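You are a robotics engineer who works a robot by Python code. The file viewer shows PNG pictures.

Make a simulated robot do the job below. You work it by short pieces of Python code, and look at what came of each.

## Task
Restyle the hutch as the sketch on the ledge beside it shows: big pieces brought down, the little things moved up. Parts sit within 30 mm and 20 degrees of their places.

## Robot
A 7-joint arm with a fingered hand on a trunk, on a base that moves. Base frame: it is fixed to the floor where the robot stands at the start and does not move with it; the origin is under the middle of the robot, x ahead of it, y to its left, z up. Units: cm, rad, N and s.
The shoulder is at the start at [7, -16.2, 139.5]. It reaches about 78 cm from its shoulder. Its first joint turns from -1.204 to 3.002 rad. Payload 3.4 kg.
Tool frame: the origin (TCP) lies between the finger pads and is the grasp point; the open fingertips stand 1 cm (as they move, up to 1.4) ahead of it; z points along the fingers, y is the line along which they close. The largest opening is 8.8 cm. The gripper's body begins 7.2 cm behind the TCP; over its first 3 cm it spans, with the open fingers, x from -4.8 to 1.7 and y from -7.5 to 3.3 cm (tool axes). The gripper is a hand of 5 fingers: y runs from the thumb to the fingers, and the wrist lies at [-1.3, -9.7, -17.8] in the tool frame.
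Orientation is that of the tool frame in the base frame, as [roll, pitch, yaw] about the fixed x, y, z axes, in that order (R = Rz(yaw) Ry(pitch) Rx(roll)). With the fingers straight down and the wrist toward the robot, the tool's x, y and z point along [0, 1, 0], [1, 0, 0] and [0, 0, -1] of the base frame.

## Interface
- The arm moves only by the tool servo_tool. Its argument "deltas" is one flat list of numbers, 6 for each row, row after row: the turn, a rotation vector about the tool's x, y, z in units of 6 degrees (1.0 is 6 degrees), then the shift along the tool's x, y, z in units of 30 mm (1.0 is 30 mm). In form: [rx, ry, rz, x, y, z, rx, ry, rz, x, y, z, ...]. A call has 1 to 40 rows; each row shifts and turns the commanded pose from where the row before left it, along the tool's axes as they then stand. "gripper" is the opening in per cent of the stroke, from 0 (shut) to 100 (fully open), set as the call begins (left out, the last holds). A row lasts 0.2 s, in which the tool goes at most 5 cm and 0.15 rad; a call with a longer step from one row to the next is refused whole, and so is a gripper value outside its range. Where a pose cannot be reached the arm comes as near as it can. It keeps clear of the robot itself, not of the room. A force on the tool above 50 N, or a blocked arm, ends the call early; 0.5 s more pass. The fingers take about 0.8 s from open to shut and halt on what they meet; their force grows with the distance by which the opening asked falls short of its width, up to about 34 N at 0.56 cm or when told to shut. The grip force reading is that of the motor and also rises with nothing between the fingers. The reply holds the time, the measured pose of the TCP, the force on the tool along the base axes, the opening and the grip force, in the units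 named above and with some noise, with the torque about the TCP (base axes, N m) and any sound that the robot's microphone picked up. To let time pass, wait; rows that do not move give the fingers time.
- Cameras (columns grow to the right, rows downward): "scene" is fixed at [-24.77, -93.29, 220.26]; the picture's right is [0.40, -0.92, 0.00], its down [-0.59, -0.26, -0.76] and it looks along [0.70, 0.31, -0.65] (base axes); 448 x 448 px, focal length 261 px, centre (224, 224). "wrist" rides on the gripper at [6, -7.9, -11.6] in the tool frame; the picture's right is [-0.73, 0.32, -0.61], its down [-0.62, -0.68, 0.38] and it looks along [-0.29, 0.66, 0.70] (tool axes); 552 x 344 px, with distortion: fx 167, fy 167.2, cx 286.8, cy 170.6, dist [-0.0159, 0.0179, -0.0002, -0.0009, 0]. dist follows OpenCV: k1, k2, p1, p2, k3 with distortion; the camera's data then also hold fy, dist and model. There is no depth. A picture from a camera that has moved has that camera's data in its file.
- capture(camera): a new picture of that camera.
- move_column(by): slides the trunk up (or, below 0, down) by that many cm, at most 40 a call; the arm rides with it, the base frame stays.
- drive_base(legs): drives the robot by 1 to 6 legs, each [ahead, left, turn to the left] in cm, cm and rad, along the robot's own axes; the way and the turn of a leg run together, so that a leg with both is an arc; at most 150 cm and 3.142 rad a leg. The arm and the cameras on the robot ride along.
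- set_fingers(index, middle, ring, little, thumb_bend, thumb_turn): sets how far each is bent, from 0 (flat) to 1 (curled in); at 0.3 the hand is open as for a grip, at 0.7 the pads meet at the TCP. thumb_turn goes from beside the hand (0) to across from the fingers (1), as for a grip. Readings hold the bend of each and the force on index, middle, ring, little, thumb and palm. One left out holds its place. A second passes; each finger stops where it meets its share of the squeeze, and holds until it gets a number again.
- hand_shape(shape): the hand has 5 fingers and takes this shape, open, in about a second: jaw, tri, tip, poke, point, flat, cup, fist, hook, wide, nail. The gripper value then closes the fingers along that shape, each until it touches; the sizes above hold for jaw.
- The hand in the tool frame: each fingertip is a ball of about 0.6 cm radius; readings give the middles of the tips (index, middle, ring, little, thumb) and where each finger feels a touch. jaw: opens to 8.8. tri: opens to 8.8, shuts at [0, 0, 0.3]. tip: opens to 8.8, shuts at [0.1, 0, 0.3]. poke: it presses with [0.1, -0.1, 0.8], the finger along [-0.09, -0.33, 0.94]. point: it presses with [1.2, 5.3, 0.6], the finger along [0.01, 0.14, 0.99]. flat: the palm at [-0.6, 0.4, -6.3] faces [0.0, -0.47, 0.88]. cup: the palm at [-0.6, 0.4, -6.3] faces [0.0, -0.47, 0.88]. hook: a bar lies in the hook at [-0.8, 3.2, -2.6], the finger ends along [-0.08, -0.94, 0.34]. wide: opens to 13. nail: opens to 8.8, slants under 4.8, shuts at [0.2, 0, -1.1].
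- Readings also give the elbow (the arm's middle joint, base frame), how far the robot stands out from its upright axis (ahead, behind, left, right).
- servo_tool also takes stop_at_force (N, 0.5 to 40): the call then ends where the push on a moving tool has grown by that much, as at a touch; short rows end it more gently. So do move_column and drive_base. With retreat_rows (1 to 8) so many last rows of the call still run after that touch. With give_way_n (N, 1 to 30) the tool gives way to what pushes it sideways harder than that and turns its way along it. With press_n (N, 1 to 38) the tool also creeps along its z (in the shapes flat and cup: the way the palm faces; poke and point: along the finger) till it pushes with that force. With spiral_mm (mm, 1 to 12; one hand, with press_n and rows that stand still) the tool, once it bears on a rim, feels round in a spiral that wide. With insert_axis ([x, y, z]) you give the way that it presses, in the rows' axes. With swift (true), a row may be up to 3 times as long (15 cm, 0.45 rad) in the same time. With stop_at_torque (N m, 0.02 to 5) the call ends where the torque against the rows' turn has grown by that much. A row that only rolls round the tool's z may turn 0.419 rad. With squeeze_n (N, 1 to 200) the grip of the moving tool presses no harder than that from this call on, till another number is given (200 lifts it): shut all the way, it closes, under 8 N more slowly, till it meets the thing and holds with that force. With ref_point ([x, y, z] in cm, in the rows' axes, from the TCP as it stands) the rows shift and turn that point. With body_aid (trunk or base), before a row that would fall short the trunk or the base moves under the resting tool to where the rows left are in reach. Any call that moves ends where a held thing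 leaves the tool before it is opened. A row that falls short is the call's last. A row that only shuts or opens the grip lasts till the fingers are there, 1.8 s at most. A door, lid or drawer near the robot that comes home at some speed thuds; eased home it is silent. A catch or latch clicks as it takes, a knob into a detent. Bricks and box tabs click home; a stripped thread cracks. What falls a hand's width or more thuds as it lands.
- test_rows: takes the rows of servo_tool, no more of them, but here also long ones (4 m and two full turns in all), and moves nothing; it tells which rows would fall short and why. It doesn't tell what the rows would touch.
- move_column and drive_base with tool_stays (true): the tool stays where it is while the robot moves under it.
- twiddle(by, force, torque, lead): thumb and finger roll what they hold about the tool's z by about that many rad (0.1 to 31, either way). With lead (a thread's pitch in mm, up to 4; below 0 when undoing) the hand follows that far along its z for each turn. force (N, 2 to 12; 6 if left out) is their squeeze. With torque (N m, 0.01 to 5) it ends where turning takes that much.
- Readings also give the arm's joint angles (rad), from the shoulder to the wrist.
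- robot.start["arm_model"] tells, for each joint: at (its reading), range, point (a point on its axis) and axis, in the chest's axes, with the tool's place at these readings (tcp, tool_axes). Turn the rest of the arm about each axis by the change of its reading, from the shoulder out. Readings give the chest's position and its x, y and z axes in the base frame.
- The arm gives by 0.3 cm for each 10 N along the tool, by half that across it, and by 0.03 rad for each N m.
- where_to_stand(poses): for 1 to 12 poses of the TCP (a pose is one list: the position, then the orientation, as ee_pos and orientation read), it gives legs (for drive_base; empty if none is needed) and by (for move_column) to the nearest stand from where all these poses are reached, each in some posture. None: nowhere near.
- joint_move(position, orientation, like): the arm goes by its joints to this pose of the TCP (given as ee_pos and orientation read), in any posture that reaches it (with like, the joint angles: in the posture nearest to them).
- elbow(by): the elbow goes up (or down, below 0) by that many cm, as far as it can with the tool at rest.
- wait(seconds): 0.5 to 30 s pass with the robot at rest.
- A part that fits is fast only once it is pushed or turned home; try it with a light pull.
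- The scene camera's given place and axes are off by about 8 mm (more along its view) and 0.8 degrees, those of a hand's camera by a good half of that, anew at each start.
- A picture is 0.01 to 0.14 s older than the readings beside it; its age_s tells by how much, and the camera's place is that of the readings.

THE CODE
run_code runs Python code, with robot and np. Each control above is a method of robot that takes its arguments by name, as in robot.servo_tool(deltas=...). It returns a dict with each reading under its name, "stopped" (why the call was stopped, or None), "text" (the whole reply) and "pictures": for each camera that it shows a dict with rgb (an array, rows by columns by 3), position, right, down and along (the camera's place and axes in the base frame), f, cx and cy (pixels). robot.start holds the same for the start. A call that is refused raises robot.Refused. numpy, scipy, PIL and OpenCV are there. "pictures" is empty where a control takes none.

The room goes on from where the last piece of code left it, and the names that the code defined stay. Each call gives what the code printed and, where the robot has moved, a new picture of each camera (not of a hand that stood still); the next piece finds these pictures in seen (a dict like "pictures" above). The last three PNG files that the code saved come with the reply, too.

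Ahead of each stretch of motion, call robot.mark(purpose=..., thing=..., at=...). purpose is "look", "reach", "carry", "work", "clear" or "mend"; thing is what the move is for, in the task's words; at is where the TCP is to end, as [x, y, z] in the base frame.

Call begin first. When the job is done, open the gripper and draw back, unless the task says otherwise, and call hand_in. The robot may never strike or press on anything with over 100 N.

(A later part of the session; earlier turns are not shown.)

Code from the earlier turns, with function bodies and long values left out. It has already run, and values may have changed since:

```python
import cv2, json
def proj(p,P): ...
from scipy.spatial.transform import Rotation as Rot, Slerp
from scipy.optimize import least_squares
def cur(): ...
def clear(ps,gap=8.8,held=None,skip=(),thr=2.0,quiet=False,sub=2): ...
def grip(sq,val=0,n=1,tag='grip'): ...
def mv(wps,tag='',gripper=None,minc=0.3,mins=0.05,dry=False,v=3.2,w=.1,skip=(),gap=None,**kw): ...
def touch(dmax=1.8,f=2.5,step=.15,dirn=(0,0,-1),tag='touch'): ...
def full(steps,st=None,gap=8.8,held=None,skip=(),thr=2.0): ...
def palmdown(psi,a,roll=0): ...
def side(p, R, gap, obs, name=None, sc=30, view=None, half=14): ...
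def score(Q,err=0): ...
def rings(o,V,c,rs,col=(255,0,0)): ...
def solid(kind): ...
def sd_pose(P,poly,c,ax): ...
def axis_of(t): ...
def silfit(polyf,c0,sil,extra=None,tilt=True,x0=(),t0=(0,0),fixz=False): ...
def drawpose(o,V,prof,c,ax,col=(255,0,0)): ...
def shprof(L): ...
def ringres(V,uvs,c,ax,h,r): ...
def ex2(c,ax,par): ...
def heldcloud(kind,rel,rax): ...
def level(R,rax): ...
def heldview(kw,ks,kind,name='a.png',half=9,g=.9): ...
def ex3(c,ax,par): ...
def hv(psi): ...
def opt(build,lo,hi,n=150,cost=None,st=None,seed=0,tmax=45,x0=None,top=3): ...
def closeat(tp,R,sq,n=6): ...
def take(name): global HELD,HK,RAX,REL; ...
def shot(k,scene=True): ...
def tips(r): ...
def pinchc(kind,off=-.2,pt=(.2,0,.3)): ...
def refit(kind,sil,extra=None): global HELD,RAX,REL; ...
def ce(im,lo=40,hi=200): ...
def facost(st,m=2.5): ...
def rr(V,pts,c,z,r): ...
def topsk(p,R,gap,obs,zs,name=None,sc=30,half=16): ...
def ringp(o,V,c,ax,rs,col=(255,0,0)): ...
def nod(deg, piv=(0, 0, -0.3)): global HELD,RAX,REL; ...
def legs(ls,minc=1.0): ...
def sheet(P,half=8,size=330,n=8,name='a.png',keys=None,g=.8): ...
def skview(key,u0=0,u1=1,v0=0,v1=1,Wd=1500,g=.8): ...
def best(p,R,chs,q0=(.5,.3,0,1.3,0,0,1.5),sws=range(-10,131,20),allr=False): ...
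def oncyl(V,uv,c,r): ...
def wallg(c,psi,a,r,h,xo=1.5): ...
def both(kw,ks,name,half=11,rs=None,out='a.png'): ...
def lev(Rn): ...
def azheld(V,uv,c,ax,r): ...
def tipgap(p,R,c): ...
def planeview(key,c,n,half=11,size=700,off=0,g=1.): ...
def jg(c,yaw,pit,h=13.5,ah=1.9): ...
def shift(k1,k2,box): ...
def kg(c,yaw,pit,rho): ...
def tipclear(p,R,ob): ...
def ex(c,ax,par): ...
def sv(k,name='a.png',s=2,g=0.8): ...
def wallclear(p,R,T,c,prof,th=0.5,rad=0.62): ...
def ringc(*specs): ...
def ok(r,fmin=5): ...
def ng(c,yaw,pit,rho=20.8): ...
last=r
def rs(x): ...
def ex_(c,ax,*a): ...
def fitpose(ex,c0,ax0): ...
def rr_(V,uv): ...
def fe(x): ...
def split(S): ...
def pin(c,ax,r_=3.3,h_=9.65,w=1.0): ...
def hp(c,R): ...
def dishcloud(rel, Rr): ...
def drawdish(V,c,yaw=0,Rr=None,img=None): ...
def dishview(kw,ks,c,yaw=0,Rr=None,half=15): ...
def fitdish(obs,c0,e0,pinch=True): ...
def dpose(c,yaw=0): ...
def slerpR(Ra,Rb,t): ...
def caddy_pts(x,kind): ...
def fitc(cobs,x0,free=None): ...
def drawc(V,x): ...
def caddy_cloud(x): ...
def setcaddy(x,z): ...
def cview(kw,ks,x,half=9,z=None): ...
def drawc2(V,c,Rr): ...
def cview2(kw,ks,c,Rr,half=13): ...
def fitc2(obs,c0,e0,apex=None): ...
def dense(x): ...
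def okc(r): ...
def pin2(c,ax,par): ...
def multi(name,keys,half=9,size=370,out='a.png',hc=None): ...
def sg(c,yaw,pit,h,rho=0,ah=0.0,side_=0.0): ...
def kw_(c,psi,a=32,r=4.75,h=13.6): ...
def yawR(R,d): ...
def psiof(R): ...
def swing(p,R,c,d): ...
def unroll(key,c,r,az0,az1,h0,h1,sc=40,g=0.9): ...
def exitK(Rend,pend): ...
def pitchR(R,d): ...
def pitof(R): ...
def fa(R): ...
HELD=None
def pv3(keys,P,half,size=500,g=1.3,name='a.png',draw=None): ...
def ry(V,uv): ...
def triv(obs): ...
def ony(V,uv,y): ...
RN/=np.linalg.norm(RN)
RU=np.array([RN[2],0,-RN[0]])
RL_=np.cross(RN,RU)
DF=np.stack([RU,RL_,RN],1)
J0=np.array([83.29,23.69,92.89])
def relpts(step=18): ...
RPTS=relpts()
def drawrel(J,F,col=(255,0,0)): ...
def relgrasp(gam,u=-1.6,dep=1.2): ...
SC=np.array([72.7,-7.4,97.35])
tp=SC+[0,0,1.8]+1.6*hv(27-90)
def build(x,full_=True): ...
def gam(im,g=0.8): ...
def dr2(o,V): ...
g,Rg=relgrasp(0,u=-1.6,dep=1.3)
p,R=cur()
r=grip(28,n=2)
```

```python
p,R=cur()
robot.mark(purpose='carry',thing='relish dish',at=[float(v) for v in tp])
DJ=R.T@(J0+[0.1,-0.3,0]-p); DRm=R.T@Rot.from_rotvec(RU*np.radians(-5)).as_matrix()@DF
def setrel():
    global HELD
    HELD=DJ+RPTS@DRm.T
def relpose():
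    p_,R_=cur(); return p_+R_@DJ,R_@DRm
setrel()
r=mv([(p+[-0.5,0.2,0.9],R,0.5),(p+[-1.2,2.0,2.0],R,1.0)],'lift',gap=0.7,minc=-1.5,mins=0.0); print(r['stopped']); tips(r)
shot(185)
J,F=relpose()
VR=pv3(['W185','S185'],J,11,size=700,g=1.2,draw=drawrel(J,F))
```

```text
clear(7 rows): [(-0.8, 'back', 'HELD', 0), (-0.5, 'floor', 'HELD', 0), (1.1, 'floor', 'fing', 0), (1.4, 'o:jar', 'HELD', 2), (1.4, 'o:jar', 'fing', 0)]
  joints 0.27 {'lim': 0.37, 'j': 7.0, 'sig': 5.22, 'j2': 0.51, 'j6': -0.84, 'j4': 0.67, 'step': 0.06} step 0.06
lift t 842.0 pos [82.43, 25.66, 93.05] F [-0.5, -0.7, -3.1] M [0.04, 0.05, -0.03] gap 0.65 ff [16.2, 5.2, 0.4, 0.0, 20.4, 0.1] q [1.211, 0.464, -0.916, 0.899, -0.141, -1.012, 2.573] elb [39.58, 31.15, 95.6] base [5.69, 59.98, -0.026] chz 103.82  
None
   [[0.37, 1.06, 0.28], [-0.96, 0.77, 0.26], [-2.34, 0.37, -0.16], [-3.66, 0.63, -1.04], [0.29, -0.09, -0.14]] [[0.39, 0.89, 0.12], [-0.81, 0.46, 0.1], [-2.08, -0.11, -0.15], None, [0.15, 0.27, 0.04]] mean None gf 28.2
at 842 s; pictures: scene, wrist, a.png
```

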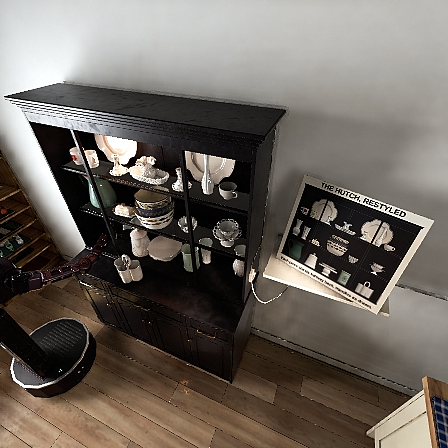

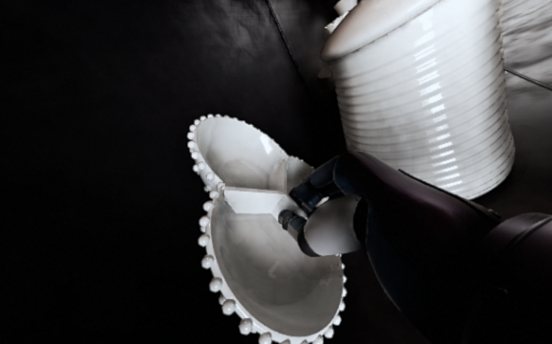

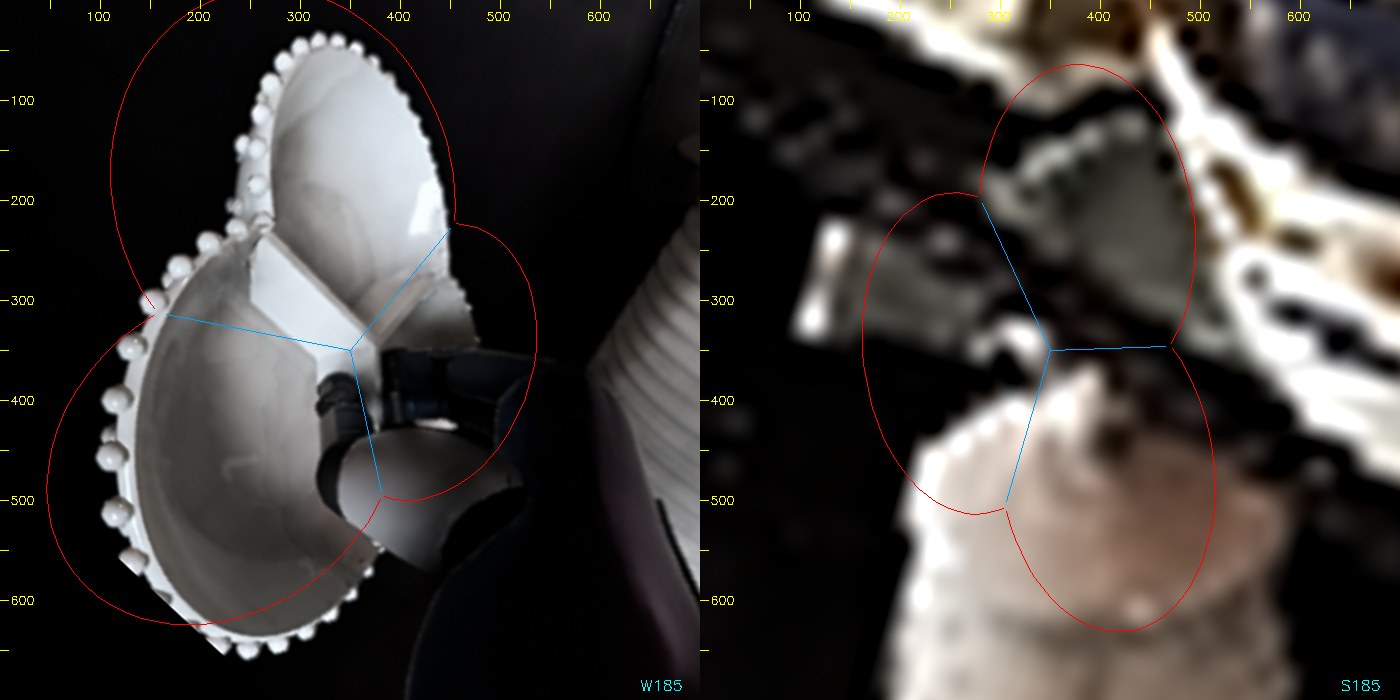

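```python
def fitrel(obs,ends,J,F,wp=1.0):
    # obs: (V,lobe k,uvs,w); ends: (V,point in dish frame,uv,w)
    p_,R_=cur()
    def f(x):
        Jn=J+x[:3]; Fn=Rot.from_rotvec(x[3:]).as_matrix()@F; r=[]
        for V,k,uvs,w in obs:
            a=np.radians(120*k); c=4.3*np.array([np.cos(a),np.sin(a)]); t=np.radians(np.linspace(-115,115,231))
            C=Jn+np.c_[c[0]+5.15*np.cos(a+t),c[1]+5.15*np.sin(a+t),0*t]@Fn.T
            for uv in uvs:
                o,d=ry(V,uv); D=C-o; r.append(w*np.min(np.linalg.norm(D-np.outer(D@d,d),axis=1)))
        for V,P,uv,w in ends:
            o,d=ry(V,uv); D=Jn+Fn@np.array(P)-o; r+=list(w*(D-(D@d)*d))
        pin=p_+R_@np.array([0,0.5,0]); loc=Fn.T@(pin-Jn); r+=[wp*loc[1],0.3*wp*(loc[0]+1.6),0.3*wp*(loc[2]+1.0)]
        return np.array(r)
    best=None
    for a0 in (0,20,35):
        s=least_squares(f,np.r_[0,0,0,F[:,0]*np.radians(a0)],diff_step=None,x_scale=[1,1,1,.1,.1,.1])
        if best is None or s.cost<best.cost: best=s
    x=best.x; Jn=J+x[:3]; Fn=Rot.from_rotvec(x[3:]).as_matrix()@F
    print('rms',np.sqrt(np.mean(best.fun**2)).round(2),'J',Jn,'n',Fn[:,2],'u',Fn[:,0],'pinch',Fn.T@(p_-Jn))
    return Jn,Fn
UL=[5.5*np.cos(np.radians(60)),5.5*np.sin(np.radians(60)),0]; UR=[UL[0],-UL[1],0]
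V=VR[0]
Jn,Fn=fitrel([(V,1,[(215,258),(162,318),(128,400),(123,470),(148,570),(230,640),(300,630),(370,565)],1),(V,0,[(265,190),(268,110),(300,56),(335,46),(380,75),(420,145),(445,230)],1),(V,2,[(465,300),(475,340)],0.7)],
  [(V,UL,(263,230),1),(V,[0,0,0],(370,342),1),(V,UR,(446,272),0.5)],J,F)
p,R=cur(); DJ=R.T@(Jn-p); DRm=R.T@Fn; setrel(); print(DJ,DRm)
VR=pv3(['W185','S185'],Jn,11,size=700,g=1.2,draw=drawrel(Jn,Fn))
clear([(p,R),(p+[0,0.1,0],R)],gap=0.7,held=HELD,thr=3)
```

```text
rms 0.15 J [82.16 23.93 94.55] n [-0.86 -0.34  0.38] u [ 0.49 -0.33  0.81] pinch [-1.65  0.82 -1.4 ]
[ 1.33  1.74 -0.75] [[ 0.92  0.37  0.08]
 [ 0.33 -0.88  0.34]
 [ 0.2  -0.29 -0.94]]
clear(2 rows): [(-0.5, 'back', 'HELD', 1), (-0.1, 'floor', 'HELD', 0), (2.4, 'counter', 'HELD', 0), (2.7, 'o:jar', 'HELD', 0)]
at 842 s; pictures: a.png
```

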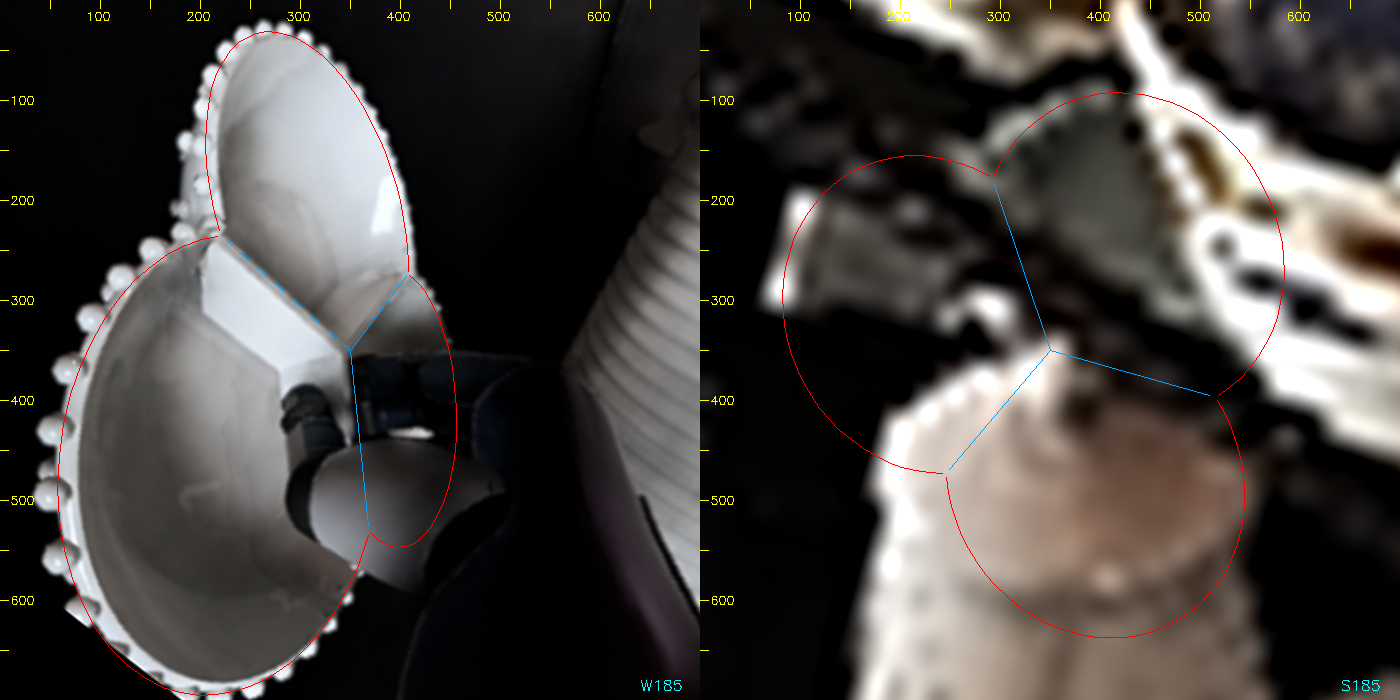

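```python
def Fflat(az): 
    return np.stack([hv(az),hv(az+90),[0,0,1.]],1)
def relhp(Jp,F):
    R_=F@DRm.T; return np.array(Jp,float)-R_@DJ,R_
JT=SC+[0,0,3.0]
for az in (120,110,100):
    tp_,Rp_=relhp(JT,Fflat(az)); print(az,tp_,fa(Rp_),Rp_[:,2],np.degrees(np.arctan2(Rp_[1,1],Rp_[0,1])),end=' '); clear([(tp_,Rp_),(tp_+[0,0,.7],Rp_)],gap=0.7,thr=3,skip=('o:stand',))
def rollR(R_,d):
    w=-R_@np.array([-1.3,-9.7,-17.8]); return Rot.from_rotvec(w/np.linalg.norm(w)*np.radians(d)).as_matrix()@R_
p,R=cur()
for rl in (0,-15,-25):
    R1=rollR(R,rl*0.6); R2=yawR(rollR(R,rl),5); R3=yawR(rollR(R,rl*1.3),18)
    print(rl,(R2@DRm)[:,0],(R2@DRm)[:,2])
    full([('arm',[(p+[-1,3,1.5],R1),(p+[-3,9,2.5],R2),(p+[-10,11.5,3.5],R3),(np.array([62,37,99.]),yawR(R3,12))])],gap=0.7,held=HELD,thr=2.5)
```

```text
120 [72.82 -9.24 98.95] (np.float64(60.92964858057239), np.float64(40.76414902073935)) [ 0.15  0.32 -0.94] 50.43294449174892 clear(2 rows): [(-2.0, 'mid', 'wrist', 1)]
110 [72.5  -9.23 98.95] (np.float64(50.92964858057238), np.float64(40.76414902073935)) [ 0.2   0.28 -0.94] 40.43294449174891 clear(2 rows): [(-1.1, 'mid', 'wrist', 1)]
100 [72.18 -9.16 98.95] (np.float64(40.9296485805724), np.float64(40.76414902073935)) [ 0.25  0.25 -0.94] 30.432944491748927 clear(2 rows): [(0.5, 'mid', 'wrist', 1)]
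0 [ 0.52 -0.28  0.81] [-0.83 -0.41  0.38]
 arm {'lim': 0.08, 'j': 6.0, 'sig': 7.76, 'j2': 1.09, 'j6': -1.01, 'j4': 0.9, 'step': 0.18} err 0 step 0.18 end [ 0.9   1.09 -0.77  2.24  0.28 -1.29  2.49] sw 70
score 0.08 {'lim': 0.08, 'j': 6.0, 'sig': 7.76, 'j2': 1.09, 'j6': -1.01, 'j4': 0.9, 'step': 0.18}
clear(11 rows): [(-0.3, 'back', 'HELD', 0), (0.3, 'floor', 'HELD', 0)]
forearm: []
-15 [ 0.61 -0.06  0.79] [-0.75 -0.35  0.56]
 arm {'lim': 0.1, 'j': 6.0, 'sig': 7.76, 'j2': 1.13, 'j6': -1.01, 'j4': 0.9, 'step': 0.17} err 0 step 0.17 end [ 1.01  1.13 -0.91  2.24  0.23 -1.25  2.25] sw 75
score 0.1 {'lim': 0.1, 'j': 6.0, 'sig': 7.76, 'j2': 1.13, 'j6': -1.01, 'j4': 0.9, 'step': 0.17}
clear(12 rows): [(-0.5, 'back', 'HELD', 0), (0.3, 'floor', 'HELD', 0)]
forearm: []
-25 [0.66 0.08 0.74] [-0.7  -0.29  0.66]
 arm {'lim': 0.12, 'j': 6.0, 'sig': 7.76, 'j2': 1.16, 'j6': -1.01, 'j4': 0.9, 'step': 0.16} err 0 step 0.16 end [ 1.09  1.16 -1.    2.24  0.19 -1.22  2.08] sw 77
score 0.12 {'lim': 0.12, 'j': 6.0, 'sig': 7.76, 'j2': 1.16, 'j6': -1.01, 'j4': 0.9, 'step': 0.16}
clear(13 rows): [(-0.6, 'back', 'HELD', 0), (0.2, 'floor', 'HELD', 0)]
forearm: []
at 842 s; pictures: none, as the robot has not moved
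```

```python
rl=-22
R1=rollR(R,rl*0.3); R2=yawR(rollR(R,rl),3); R3=yawR(rollR(R,rl*1.3),15)
W_=[(p+[-1.2,2,1.3],R1,1.0),(p+[-4,9,2.8],R2,2.0),(p+[-10,11.5,4],R3,2.5)]
r=mv(W_,'out',gap=0.7,minc=-0.6,mins=0.0,w=0.07); print(r['stopped']); tips(r)
shot(186)
J,F=relpose()
VR=pv3(['W186','S186'],J,11,size=700,g=1.2,draw=drawrel(J,F))
```

```text
clear(13 rows): [(-0.5, 'back', 'HELD', 0), (0.1, 'floor', 'HELD', 0)]
  joints 0.04 {'lim': 0.04, 'j': 6.0, 'sig': 7.76, 'j2': 0.77, 'j6': -1.01, 'j4': 0.9, 'step': 0.11} step 0.11
out t 845.1 pos [72.4, 37.02, 97.17] F [1.2, -0.4, -4.3] M [0.01, 0.02, 0.02] gap 0.69 ff [16.7, 4.9, 2.4, 0.0, 24.1, 0.1] q [1.166, 0.731, -1.059, 1.756, -0.003, -1.356, 2.112] elb [34.89, 24.39, 95.51] base [5.69, 59.98, -0.026] chz 103.99  
None
   [[0.51, 1.0, 0.35], [-0.96, 0.77, 0.26], [-2.24, 0.44, 0.02], [-3.66, 0.63, -1.04], [0.2, -0.18, -0.09]] [[0.55, 0.69, 0.22], [-0.84, 0.39, 0.13], [-2.25, 0.07, -0.11], None, [0.17, 0.05, -0.01]] mean None gf 27.9
at 845 s; pictures: scene, wrist, a.png
```

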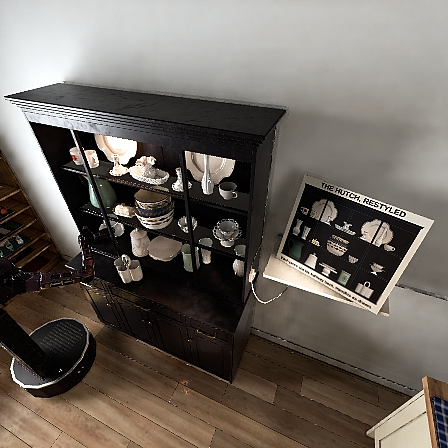

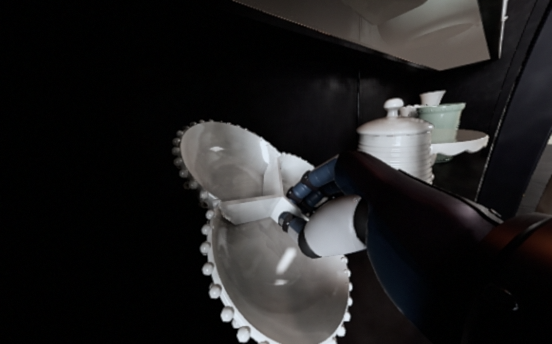

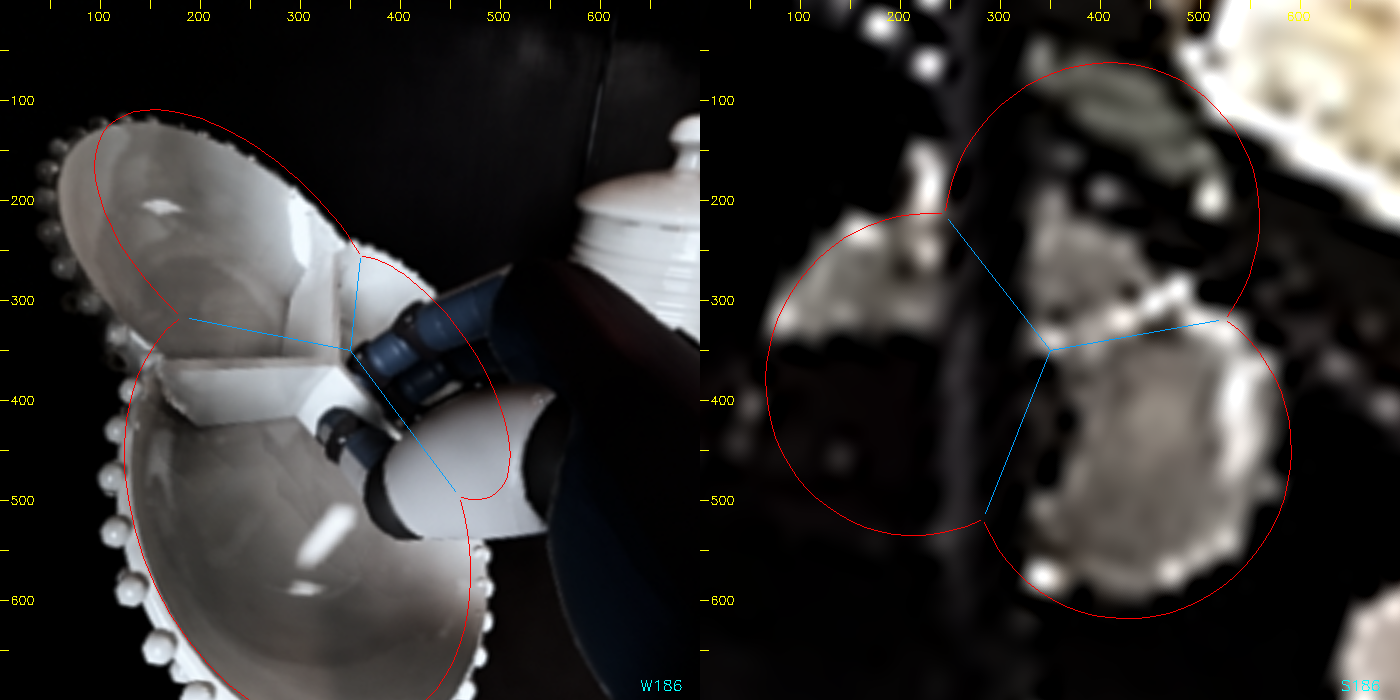

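```python
V=VR[0]; V2=VR[1]
Jn,Fn=fitrel([(V,1,[(135,400),(126,480),(140,570),(180,660),(478,560),(478,620),(465,680)],1),(V,0,[(110,315),(65,230),(62,170),(110,125),(180,128),(260,165),(320,215)],1),(V,2,[(380,250),(425,285)],0.7),
   (V2,2,[(540,335),(577,420),(530,545),(420,595)],0.3),(V2,1,[(70,320),(150,222)],0.3)],
  [(V,UL,(158,358),1),(V,[0,0,0],(338,360),1),(V,UR,(342,245),0.5),(V2,[0,0,0],(335,345),0.3),(V2,UR,(490,285),0.2)],J,F)
p,R=cur(); DJ=R.T@(Jn-p); DRm=R.T@Fn; setrel(); print(DJ,DRm)
VR=pv3(['W186','S186'],Jn,11,size=700,g=1.2,draw=drawrel(Jn,Fn))
def tiltF(F,hd,d):
    return Rot.from_rotvec(hv(hd+90)*np.radians(-d)).as_matrix()@F
for az in (120,113):
  for d in (0,6,12):
    F_=Fflat(az); tp_,Rp_=relhp(JT,F_); hd=np.degrees(np.arctan2(Rp_[1,1],Rp_[0,1]))
    tp_,Rp_=relhp(JT+[0,0,d*0.12],tiltF(F_,hd,d)); print(az,d,tp_,np.round(fa(Rp_)),round(hd),end=' '); clear([(tp_,Rp_),(tp_+[0,0,.7],Rp_)],gap=0.7,thr=3,held=HELD)
```

```text
rms 0.09 J [72.77 36.62 99.2 ] n [-0.62 -0.32  0.72] u [0.62 0.36 0.7 ] pinch [-1.5   0.57 -1.36]
[ 1.45  1.28 -0.82] [[ 0.95  0.27  0.13]
 [ 0.22 -0.92  0.31]
 [ 0.2  -0.27 -0.94]]
120 0 [72.96 -8.99 98.99] [58. 42.] 43 clear(2 rows): [(-2.3, 'mid', 'wrist', 1), (-0.0, 'o:stand', 'HELD', 0), (0.5, 'o:stand', 'thumb', 0)]
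120 6 [73.06 -8.89 99.63] [56. 36.] 43 clear(2 rows): [(-1.2, 'mid', 'wrist', 1), (0.1, 'o:stand', 'HELD', 0), (1.0, 'o:stand', 'thumb', 0)]
120 12 [ 73.18  -8.78 100.28] [56. 30.] 43 clear(2 rows): [(0.1, 'mid', 'wrist', 1), (0.2, 'o:stand', 'HELD', 0), (1.6, 'o:stand', 'thumb', 0)]
113 0 [72.76 -9.01 98.99] [51. 42.] 36 clear(2 rows): [(-1.6, 'mid', 'wrist', 1), (-0.0, 'o:stand', 'HELD', 0), (0.5, 'o:stand', 'thumb', 0)]
113 6 [72.88 -8.92 99.63] [49. 36.] 36 clear(2 rows): [(-0.2, 'mid', 'wrist', 1), (0.1, 'o:stand', 'HELD', 0), (1.0, 'o:stand', 'thumb', 0)]
113 12 [ 73.01  -8.83 100.28] [49. 30.] 36 clear(2 rows): [(0.2, 'o:stand', 'HELD', 0), (1.1, 'mid', 'wrist', 1), (1.6, 'o:stand', 'thumb', 0)]
at 845 s; pictures: a.png
```

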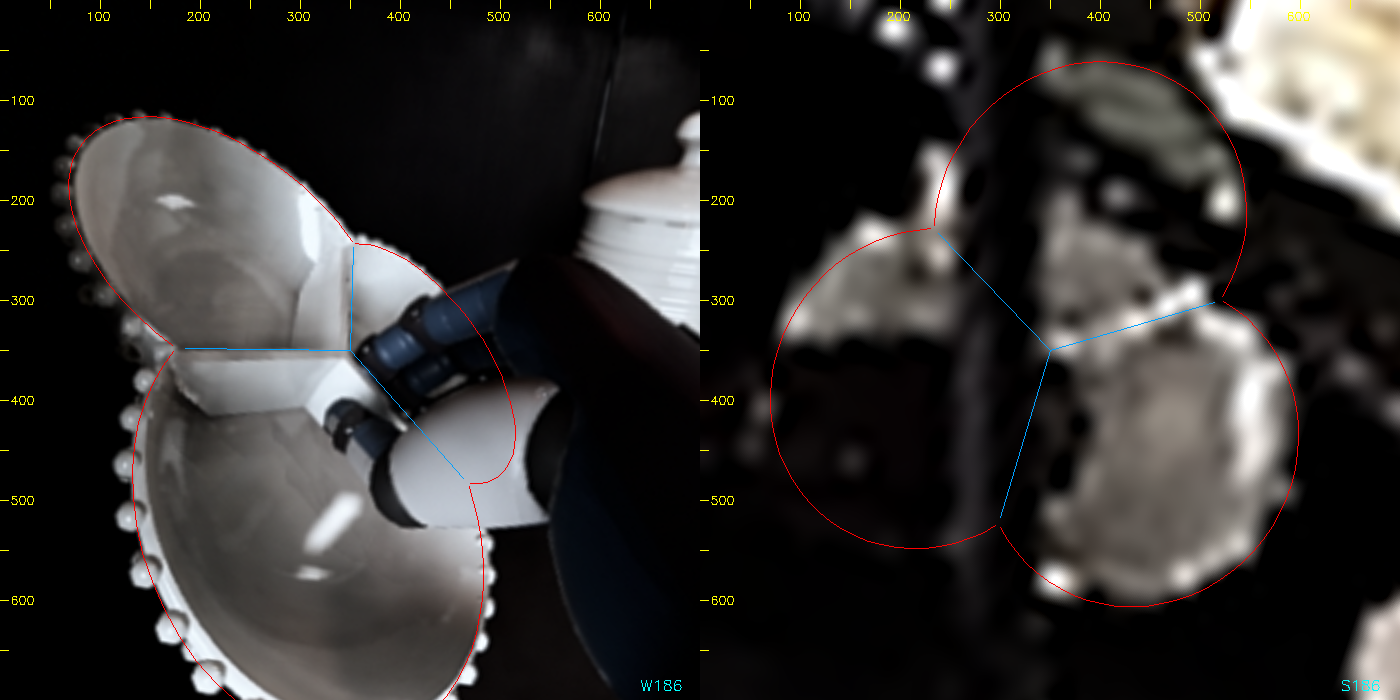

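```python
p,R=cur()
Rp=palmdown(37,30); tpz=np.array([72.9,-8.9,99.0])
def build(x):
    f1,f2,ex,ey,ez,dz2,dx2,dy2=x
    S=[('arm',[(np.array([64,38,100.]),slerpR(R,Rp,f1)),(np.array([ex,ey,ez]),slerpR(R,Rp,f2))]),('base',(0,0,dz2)),
       ('base',(dx2,0,0)),('base',(0,dy2,0)),('arm',[(np.array([57,-11,105.]),Rp),(tpz+[-2,-1,3.2],Rp),(tpz,Rp)])]
    return S
res=opt(build,[0.1,0.5,52,33,102,0,-12,-66],[0.7,1,58,42,112,12,-6,-44],n=600,tmax=50,cost=lambda x,s:0.05*max(0,x[2]+x[6]-46)+0.05*max(0,109-x[4]-x[5])+0.003*x[5])
```

```text
0.058 [  0.5   0.6  52.   39.  112.    0.   -6.  -58. ] 0.06 {'lim': 0.06, 'j': 6.0, 'sig': 5.29, 'j2': 1.4, 'j6': -0.73, 'j4': 0.9, 'step': 0.19} [ 1.5   0.49 -1.13  0.9   1.67 -0.73 -0.43]
0.058 [  0.6   0.6  52.3  41.2 112.    0.   -6.6 -61.2] 0.06 {'lim': 0.06, 'j': 6.0, 'sig': 4.92, 'j2': 1.34, 'j6': -0.68, 'j4': 0.87, 'step': 0.19} [ 1.53  0.43 -1.2   0.87  1.67 -0.69 -0.38]
0.058 [  0.5   0.6  52.   37.4 112.    0.   -6.  -62.2] 0.06 {'lim': 0.06, 'j': 6.0, 'sig': 5.24, 'j2': 1.45, 'j6': -0.69, 'j4': 0.94, 'step': 0.18} [ 1.51  0.43 -1.17  0.94  1.58 -0.69 -0.29]
600 tries
at 845 s; pictures: none, as the robot has not moved
```

```python
for x in ([0.55,0.8,53,39,111,0,-7.5,-58],[0.55,0.95,53,39,111,0,-7.5,-58]):
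    S=build(x); full(S,gap=0.7,held=HELD,thr=2.5)
```

```text
arm {'lim': 0.06, 'j': 6.0, 'sig': 7.15, 'j2': 1.39, 'j6': -0.7, 'j4': 1.76, 'step': 0.19} err 0 step 0.19 end [ 1.72  1.39 -1.12  2.16  1.42 -0.86  0.64] sw 70
 arm {'lim': 0.36, 'j': 4.0, 'sig': 4.34, 'j2': 1.39, 'j6': -0.74, 'j4': 0.74, 'step': 0.2} err 0 step 0.2 end [ 1.54  0.42 -1.15  0.74  1.77 -0.75 -0.56] sw 67
score 0.06 {'lim': 0.06, 'j': 6.0, 'sig': 4.34, 'j2': 1.39, 'j6': -0.7, 'j4': 0.74, 'step': 0.2}
clear(16 rows): [(1.7, 'mid', 'HELD', 13.5)]
clear(2 rows): [(2.4, 'mid', 'HELD', 0)]
clear(4 rows): [(2.4, 'mid', 'HELD', 0)]
clear(21 rows): []
clear(13 rows): [(-0.5, 'o:stand', 'HELD', 11.5), (0.3, 'o:stand', 'thumb', 12), (2.4, 'mid', 'wrist', 10)]
forearm: []
 arm {'lim': 0.06, 'j': 6.0, 'sig': 6.64, 'j2': 1.36, 'j6': -0.65, 'j4': 1.76, 'step': 0.22} err 0 step 0.22 end [ 1.77  1.35 -1.15  2.03  1.7  -0.91  0.24] sw 68
 arm {'lim': 0.49, 'j': 4.0, 'sig': 4.33, 'j2': 1.35, 'j6': -0.73, 'j4': 0.74, 'step': 0.2} err 0 step 0.2 end [ 1.54  0.42 -1.17  0.74  1.79 -0.74 -0.56] sw 69
score 0.06 {'lim': 0.06, 'j': 6.0, 'sig': 4.33, 'j2': 1.36, 'j6': -0.65, 'j4': 0.74, 'step': 0.22}
clear(17 rows): [(1.8, 'mid', 'HELD', 14.5)]
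clear(2 rows): [(2.3, 'mid', 'HELD', 0)]
clear(4 rows): [(2.3, 'mid', 'HELD', 0)]
clear(21 rows): []
clear(13 rows): [(-0.5, 'o:stand', 'HELD', 11.5), (0.3, 'o:stand', 'thumb', 12), (2.4, 'mid', 'wrist', 10)]
forearm: []
at 845 s; pictures: none, as the robot has not moved
```

```python
S=build([0.55,0.9,52.3,39,110.5,0,-7,-58])
r=mv(S[0][1],'turn flat',gap=0.7,mins=0.0,w=0.09); print(r['stopped']); tips(r); ok(r,8)
shot(187)
r=legs([(-7,-4),(0,-54)]); ok(r,8); tips(r)
shot(188)
J,F=relpose()
VR=pv3(['W188','S188'],J,12,size=700,g=1.2,draw=drawrel(J,F))
```

```text
clear(18 rows): []
  joints 0.06 {'lim': 0.06, 'j': 6.0, 'sig': 6.79, 'j2': 1.39, 'j6': -0.67, 'j4': 1.76, 'step': 0.2} step 0.2
turn flat t 849.8 pos [52.42, 39.12, 110.22] F [-0.2, 1.1, -2.8] M [-0.04, -0.01, 0.01] gap 0.67 ff [14.4, 3.1, 4.5, 0.1, 22.4, 0.0] q [1.738, 1.346, -1.138, 2.101, 1.585, -0.866, 0.394] elb [20.38, 13.86, 106.55] base [5.69, 59.98, -0.026] chz 103.82  
None
   [[0.52, 0.77, 0.18], [-1.01, 0.68, 0.09], [-2.41, 0.48, 0.04], [-3.49, 0.72, -1.14], [0.01, -0.34, -0.01]] [[0.55, 0.53, 0.1], [-0.78, 0.3, 0.09], [-2.32, 0.21, 0.09], None, [0.04, -0.08, 0.06]] mean None gf 28.2
clear(34 rows): []
drive t 853.8 pos [46.11, -18.57, 110.28] F [-0.6, -0.4, -3.4] M [-0.05, 0.0, 0.0] gap 0.67 ff [14.7, 2.5, 4.2, 0.1, 22.0, 0.1] q [1.738, 1.344, -1.138, 2.103, 1.58, -0.867, 0.401] elb [14.93, -44.48, 106.79] base [-1.27, 1.29, -0.003] chz 103.79  
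   [[0.52, 0.77, 0.18], [-1.01, 0.68, 0.09], [-2.17, 0.53, 0.03], [-3.49, 0.72, -1.14], [0.14, -0.4, -0.05]] [[0.64, 0.52, 0.18], [-0.93, 0.32, 0.14], [-2.14, 0.12, 0.05], None, [0.05, -0.06, 0.09]] mean None gf 27.6
at 854 s; pictures: scene, wrist, a.png
```

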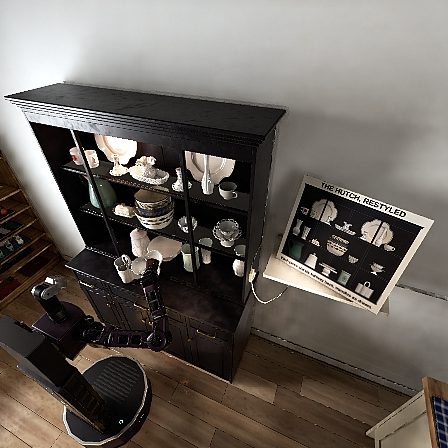

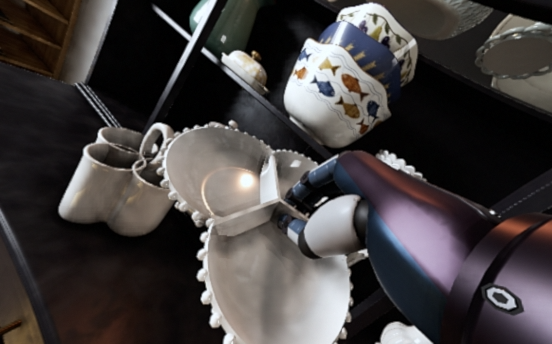

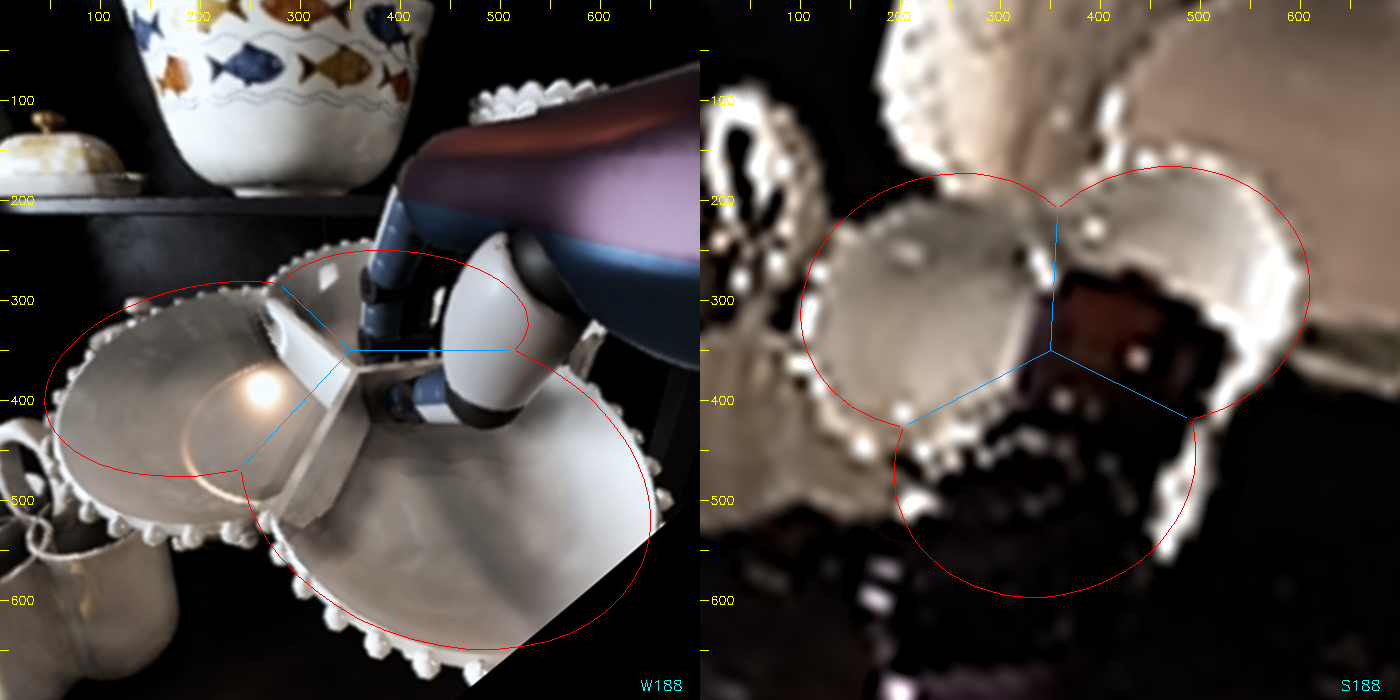

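```python
V=VR[0]; V2=VR[1]
Jn,Fn=fitrel([(V,0,[(235,292),(150,308),(80,360),(55,430),(75,490),(130,525),(200,535)],1),(V,1,[(285,545),(325,600),(400,650),(480,668),(660,490),(635,420),(580,375)],1),(V,2,[(285,270),(330,248),(365,243)],0.7),
   (V2,0,[(265,198),(160,230),(108,320),(135,420),(200,450)],0.3),(V2,2,[(400,185),(490,160),(570,215),(590,300),(545,390)],0.3),(V2,1,[(485,480),(465,550)],0.3)],
  [(V,UL,(275,512),1),(V,[0,0,0],(353,366),1),(V,UR,(270,295),0.5)],J,F)
p,R=cur(); DJ=R.T@(Jn-p); DRm=R.T@Fn; setrel(); print(DJ,DRm)
VR=pv3(['W188','S188'],Jn,12,size=700,g=1.2,draw=drawrel(Jn,Fn))
for psi,a,rl in ((30,30,0),(33,28,0),(30,30,8),(30,30,-8),(25,28,0)):
    R_=palmdown(psi,a,rl); F_=R_@DRm; tilt=np.degrees(np.arccos(F_[2,2]))
    Fl=Rot.align_vectors([[0,0,1.]],[F_[:,2]])[0].as_matrix()@F_
    P=HELD@R_.T; i=np.argmin(P[:,2]); tp_=np.r_[72.3,-9,97.35-P[i,2]]
    print(psi,a,rl,'n',F_[:,2],'tilt',round(tilt),'az',round(np.degrees(np.arctan2(Fl[1,0],Fl[0,0]))),'low',P[i],end=' '); clear([(tp_,R_),(tp_+[0,0,.7],R_)],gap=0.7,thr=3)
```

```text
rms 0.1 J [ 45.64 -17.32 111.46] n [-0.35 -0.05  0.93] u [-0.33  0.94 -0.07] pinch [-1.25  0.41 -1.2 ]
[ 1.38  0.81 -0.77] [[ 0.97  0.15  0.2 ]
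 [ 0.1  -0.97  0.24]
 [ 0.23 -0.21 -0.95]]
30 30 0 n [-0.33  0.04  0.94] tilt 20 az 109 low [-4.15 -1.88 -3.29] clear(2 rows): [(2.0, 'o:stand', 'thumb', 0), (2.3, 'mid', 'wrist', 1)]
33 28 0 n [-0.31  0.04  0.95] tilt 18 az 113 low [-3.13  5.68 -3.13] clear(2 rows): [(1.6, 'mid', 'wrist', 1), (1.8, 'o:stand', 'thumb', 0)]
30 30 8 n [-0.27 -0.08  0.96] tilt 16 az 108 low [-4.33 -2.18 -3.24] clear(2 rows): [(1.9, 'o:stand', 'thumb', 0), (2.2, 'mid', 'wrist', 1)]
30 30 -8 n [-0.4   0.15  0.91] tilt 25 az 111 low [-2.49  5.46 -3.98] clear(2 rows): [(1.9, 'mid', 'wrist', 1), (2.7, 'o:stand', 'thumb', 0)]
25 28 0 n [-0.3   0.08  0.95] tilt 18 az 105 low [-2.31  6.06 -3.13] clear(2 rows): [(1.8, 'o:stand', 'thumb', 0), (2.2, 'mid', 'wrist', 1)]
at 854 s; pictures: a.png
```

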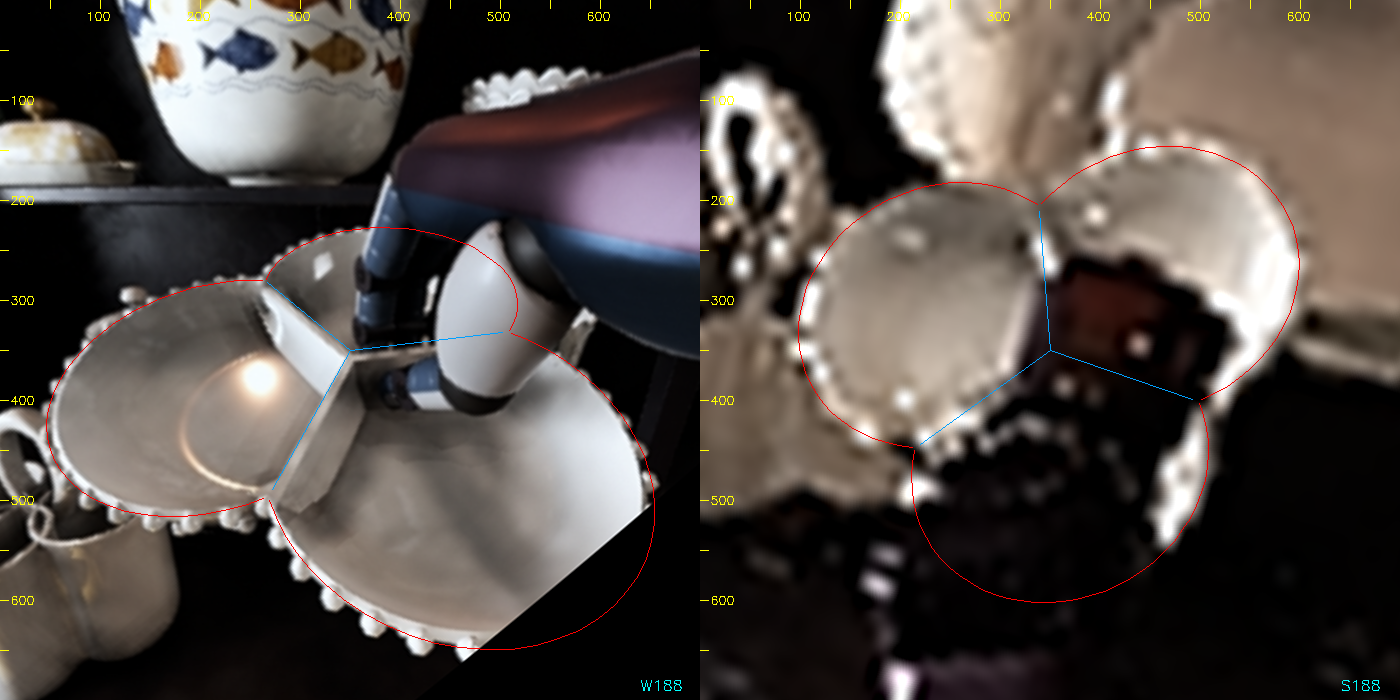

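```python
Rp=palmdown(35,30,2)
r=mv([(np.array([56,-13,105.5]),Rp),(np.array([68,-9.6,102.2]),Rp),(np.array([72.2,-8.7,101.4]),Rp,2.0)],'in',gap=0.7,mins=0.0); ok(r,8); tips(r)
shot(189)
J,F=relpose(); print(J,F[:,2])
def dr3(o,V):
    drawrel(J,F)(o,V)
    t=np.linspace(0,2*np.pi,80); uv=np.array(proj(V,SC+11.3*np.c_[np.cos(t),np.sin(t),0*t])); cv2.polylines(o,[np.round(uv[:,:2]).astype(np.int32)],True,(0,255,0),1)
VR=pv3(['W189','S189'],J,14,size=700,g=1.0,draw=dr3)
```

```text
clear(12 rows): [(0.8, 'o:stand', 'HELD', 11)]
  joints 0.17 {'lim': 0.41, 'j': 4.0, 'sig': 5.31, 'j2': 1.34, 'j6': -0.71, 'j4': 0.92, 'step': 0.16} step 0.16
in t 857.2 pos [72.47, -8.91, 101.41] F [0.9, -0.3, -2.5] M [-0.03, -0.02, 0.01] gap 0.67 ff [14.7, 2.3, 4.2, 0.1, 21.2, 0.1] q [1.567, 0.471, -1.175, 0.895, 1.646, -0.744, -0.309] elb [34.8, -26.8, 104.76] base [-0.92, 1.25, -0.006] chz 103.91  
   [[0.52, 0.77, 0.18], [-1.01, 0.68, 0.09], [-2.26, 0.55, 0.03], [-3.49, 0.72, -1.14], [0.14, -0.4, -0.05]] [[0.59, 0.51, 0.18], [-0.8, 0.29, 0.15], [-2.3, 0.21, 0.1], None, [0.13, -0.04, 0.09]] mean None gf 27.8
[ 71.96  -7.62 102.53] [-0.31 -0.02  0.95]
at 857 s; pictures: scene, wrist, a.png
```

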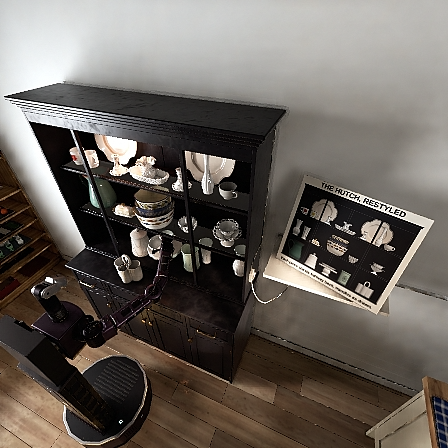

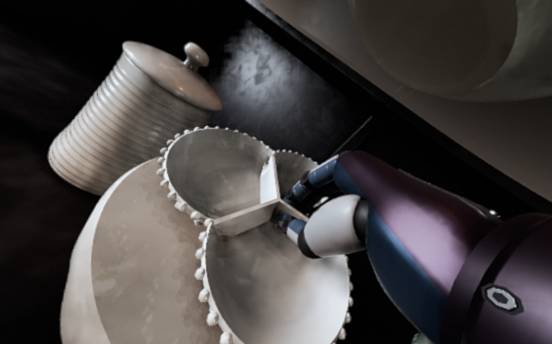

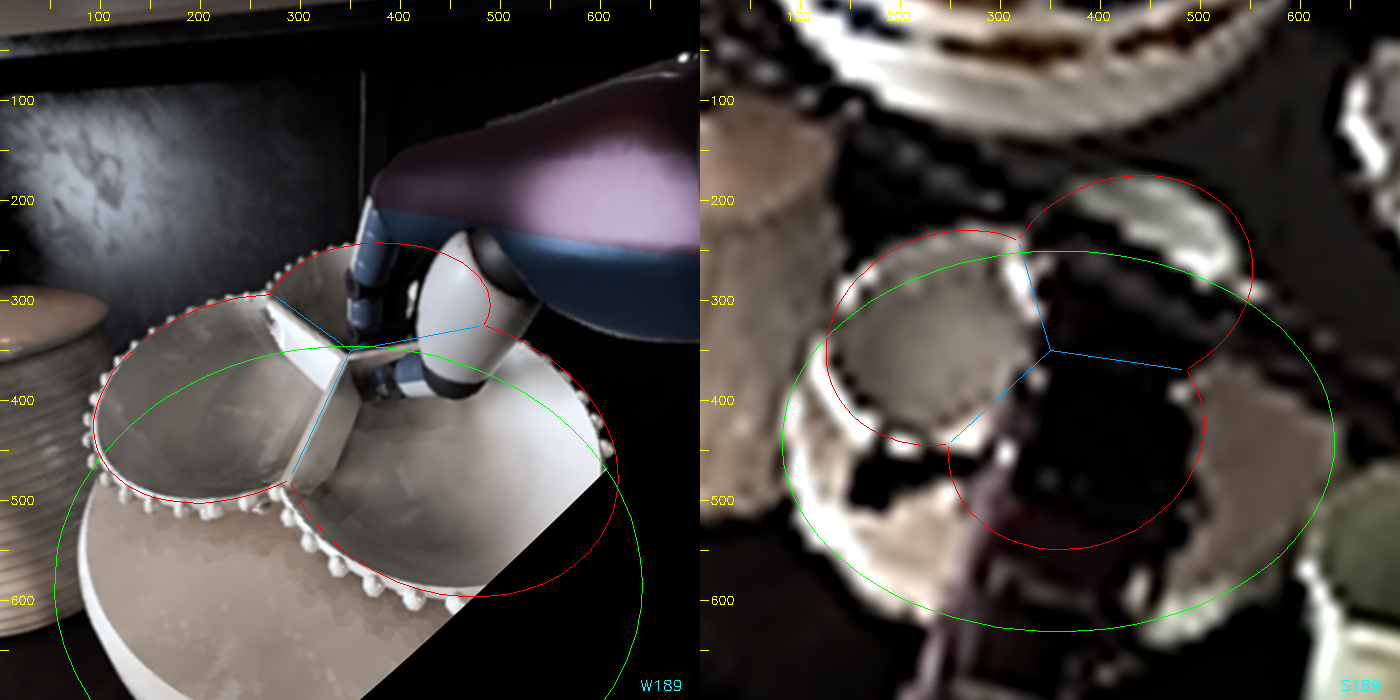

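```python
r=touch(1.9,f=2.0)
J,F=relpose(); print(J,F[:,2],'low',(cur()[0]+HELD@cur()[1].T)[:,2].min())
shot(190)
VR=pv3(['W190','S190'],J,14,size=700,g=1.0,draw=dr3)
```

```text
touch t 860.2 pos [72.52, -8.8, 99.33] F [0.5, -0.5, -2.5] M [-0.02, 0.06, 0.0] gap 0.67 ff [18.2, 2.2, 3.2, 0.4, 24.2, 0.0] q [1.529, 0.482, -1.171, 0.92, 1.634, -0.716, -0.309] elb [34.55, -26.9, 103.89] base [-0.92, 1.25, -0.006] chz 103.91  
[ 72.02  -7.51 100.46] [-0.31 -0.02  0.95] low 96.07832295146507
at 860 s; pictures: scene, wrist, a.png
```

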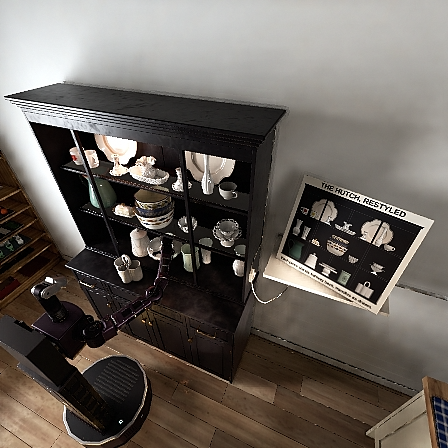

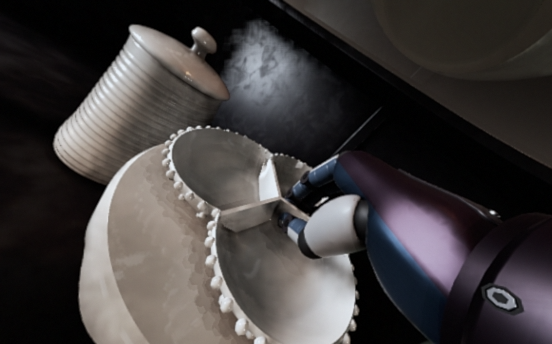

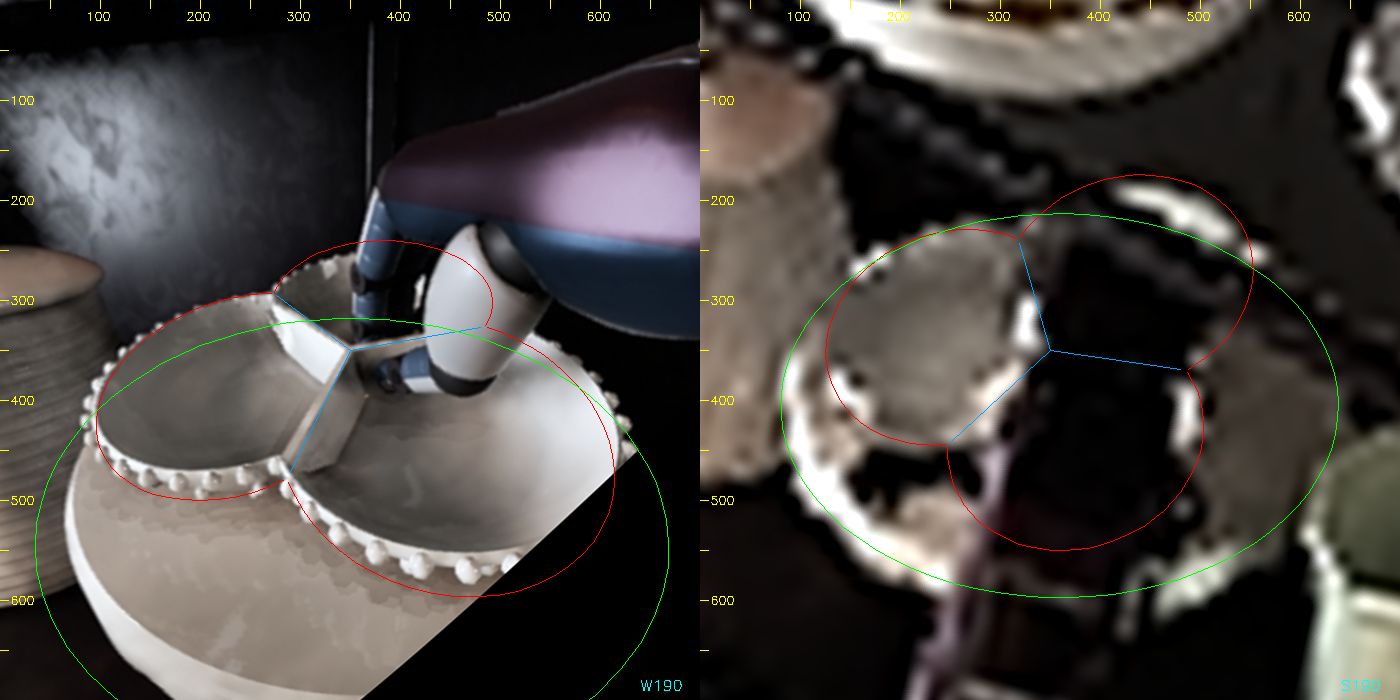

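```python
V=VR[0]
Jn,Fn=fitrel([(V,0,[(235,295),(150,330),(105,385),(95,430),(130,462),(200,473),(250,465)],1),(V,1,[(300,485),(345,525),(410,548),(500,552),(622,420),(590,370),(550,345)],1),(V,2,[(290,275),(330,257),(350,254)],0.7)],
  [(V,UL,(286,458),1),(V,[0,0,0],(351,347),1),(V,UR,(275,298),0.5)],J,F)
p,R=cur(); DJ=R.T@(Jn-p); DRm=R.T@Fn; setrel(); print('low',(p+HELD@R.T)[:,2].min())
d=np.array([0.45,0.05,-1.]); d/=np.linalg.norm(d)
r=touch(1.3,f=3.0,dirn=tuple(d)); tips(r)
shot(191)
J,F=relpose()
VR=pv3(['W191','S191'],J,14,size=700,g=1.0,draw=dr3)
```

```text
rms 0.11 J [ 72.2   -7.48 100.8 ] n [-0.21  0.02  0.98] u [-0.39  0.91 -0.11] pinch [-1.18  0.53 -1.53]
low 96.94210336654908
touch t 862.7 pos [72.77, -8.85, 98.6] F [0.0, 0.0, -0.7] M [0.03, 0.15, 0.01] gap 0.71 ff [18.9, 3.4, 3.6, 1.1, 26.7, 0.0] q [1.511, 0.463, -1.154, 0.88, 1.649, -0.717, -0.356] elb [34.83, -26.18, 103.36] base [-0.91, 1.25, -0.006] chz 103.91 STOP stopped in row 9: the force on the tool changed by as much as was asked; the commanded pose now lies on the row's line, as far along as the tool got
   [[0.44, 0.9, 0.19], [-0.86, 0.8, 0.29], [-2.2, 0.58, 0.03], [-3.46, 0.95, -1.0], [0.21, -0.17, -0.06]] [[0.56, 0.73, 0.1], [-0.83, 0.39, 0.16], [-2.1, 0.24, -0.15], [-3.35, 0.51, -1.26], [0.01, 0.03, 0.27]] mean None gf 27.9
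at 863 s; pictures: scene, wrist, a.png
```

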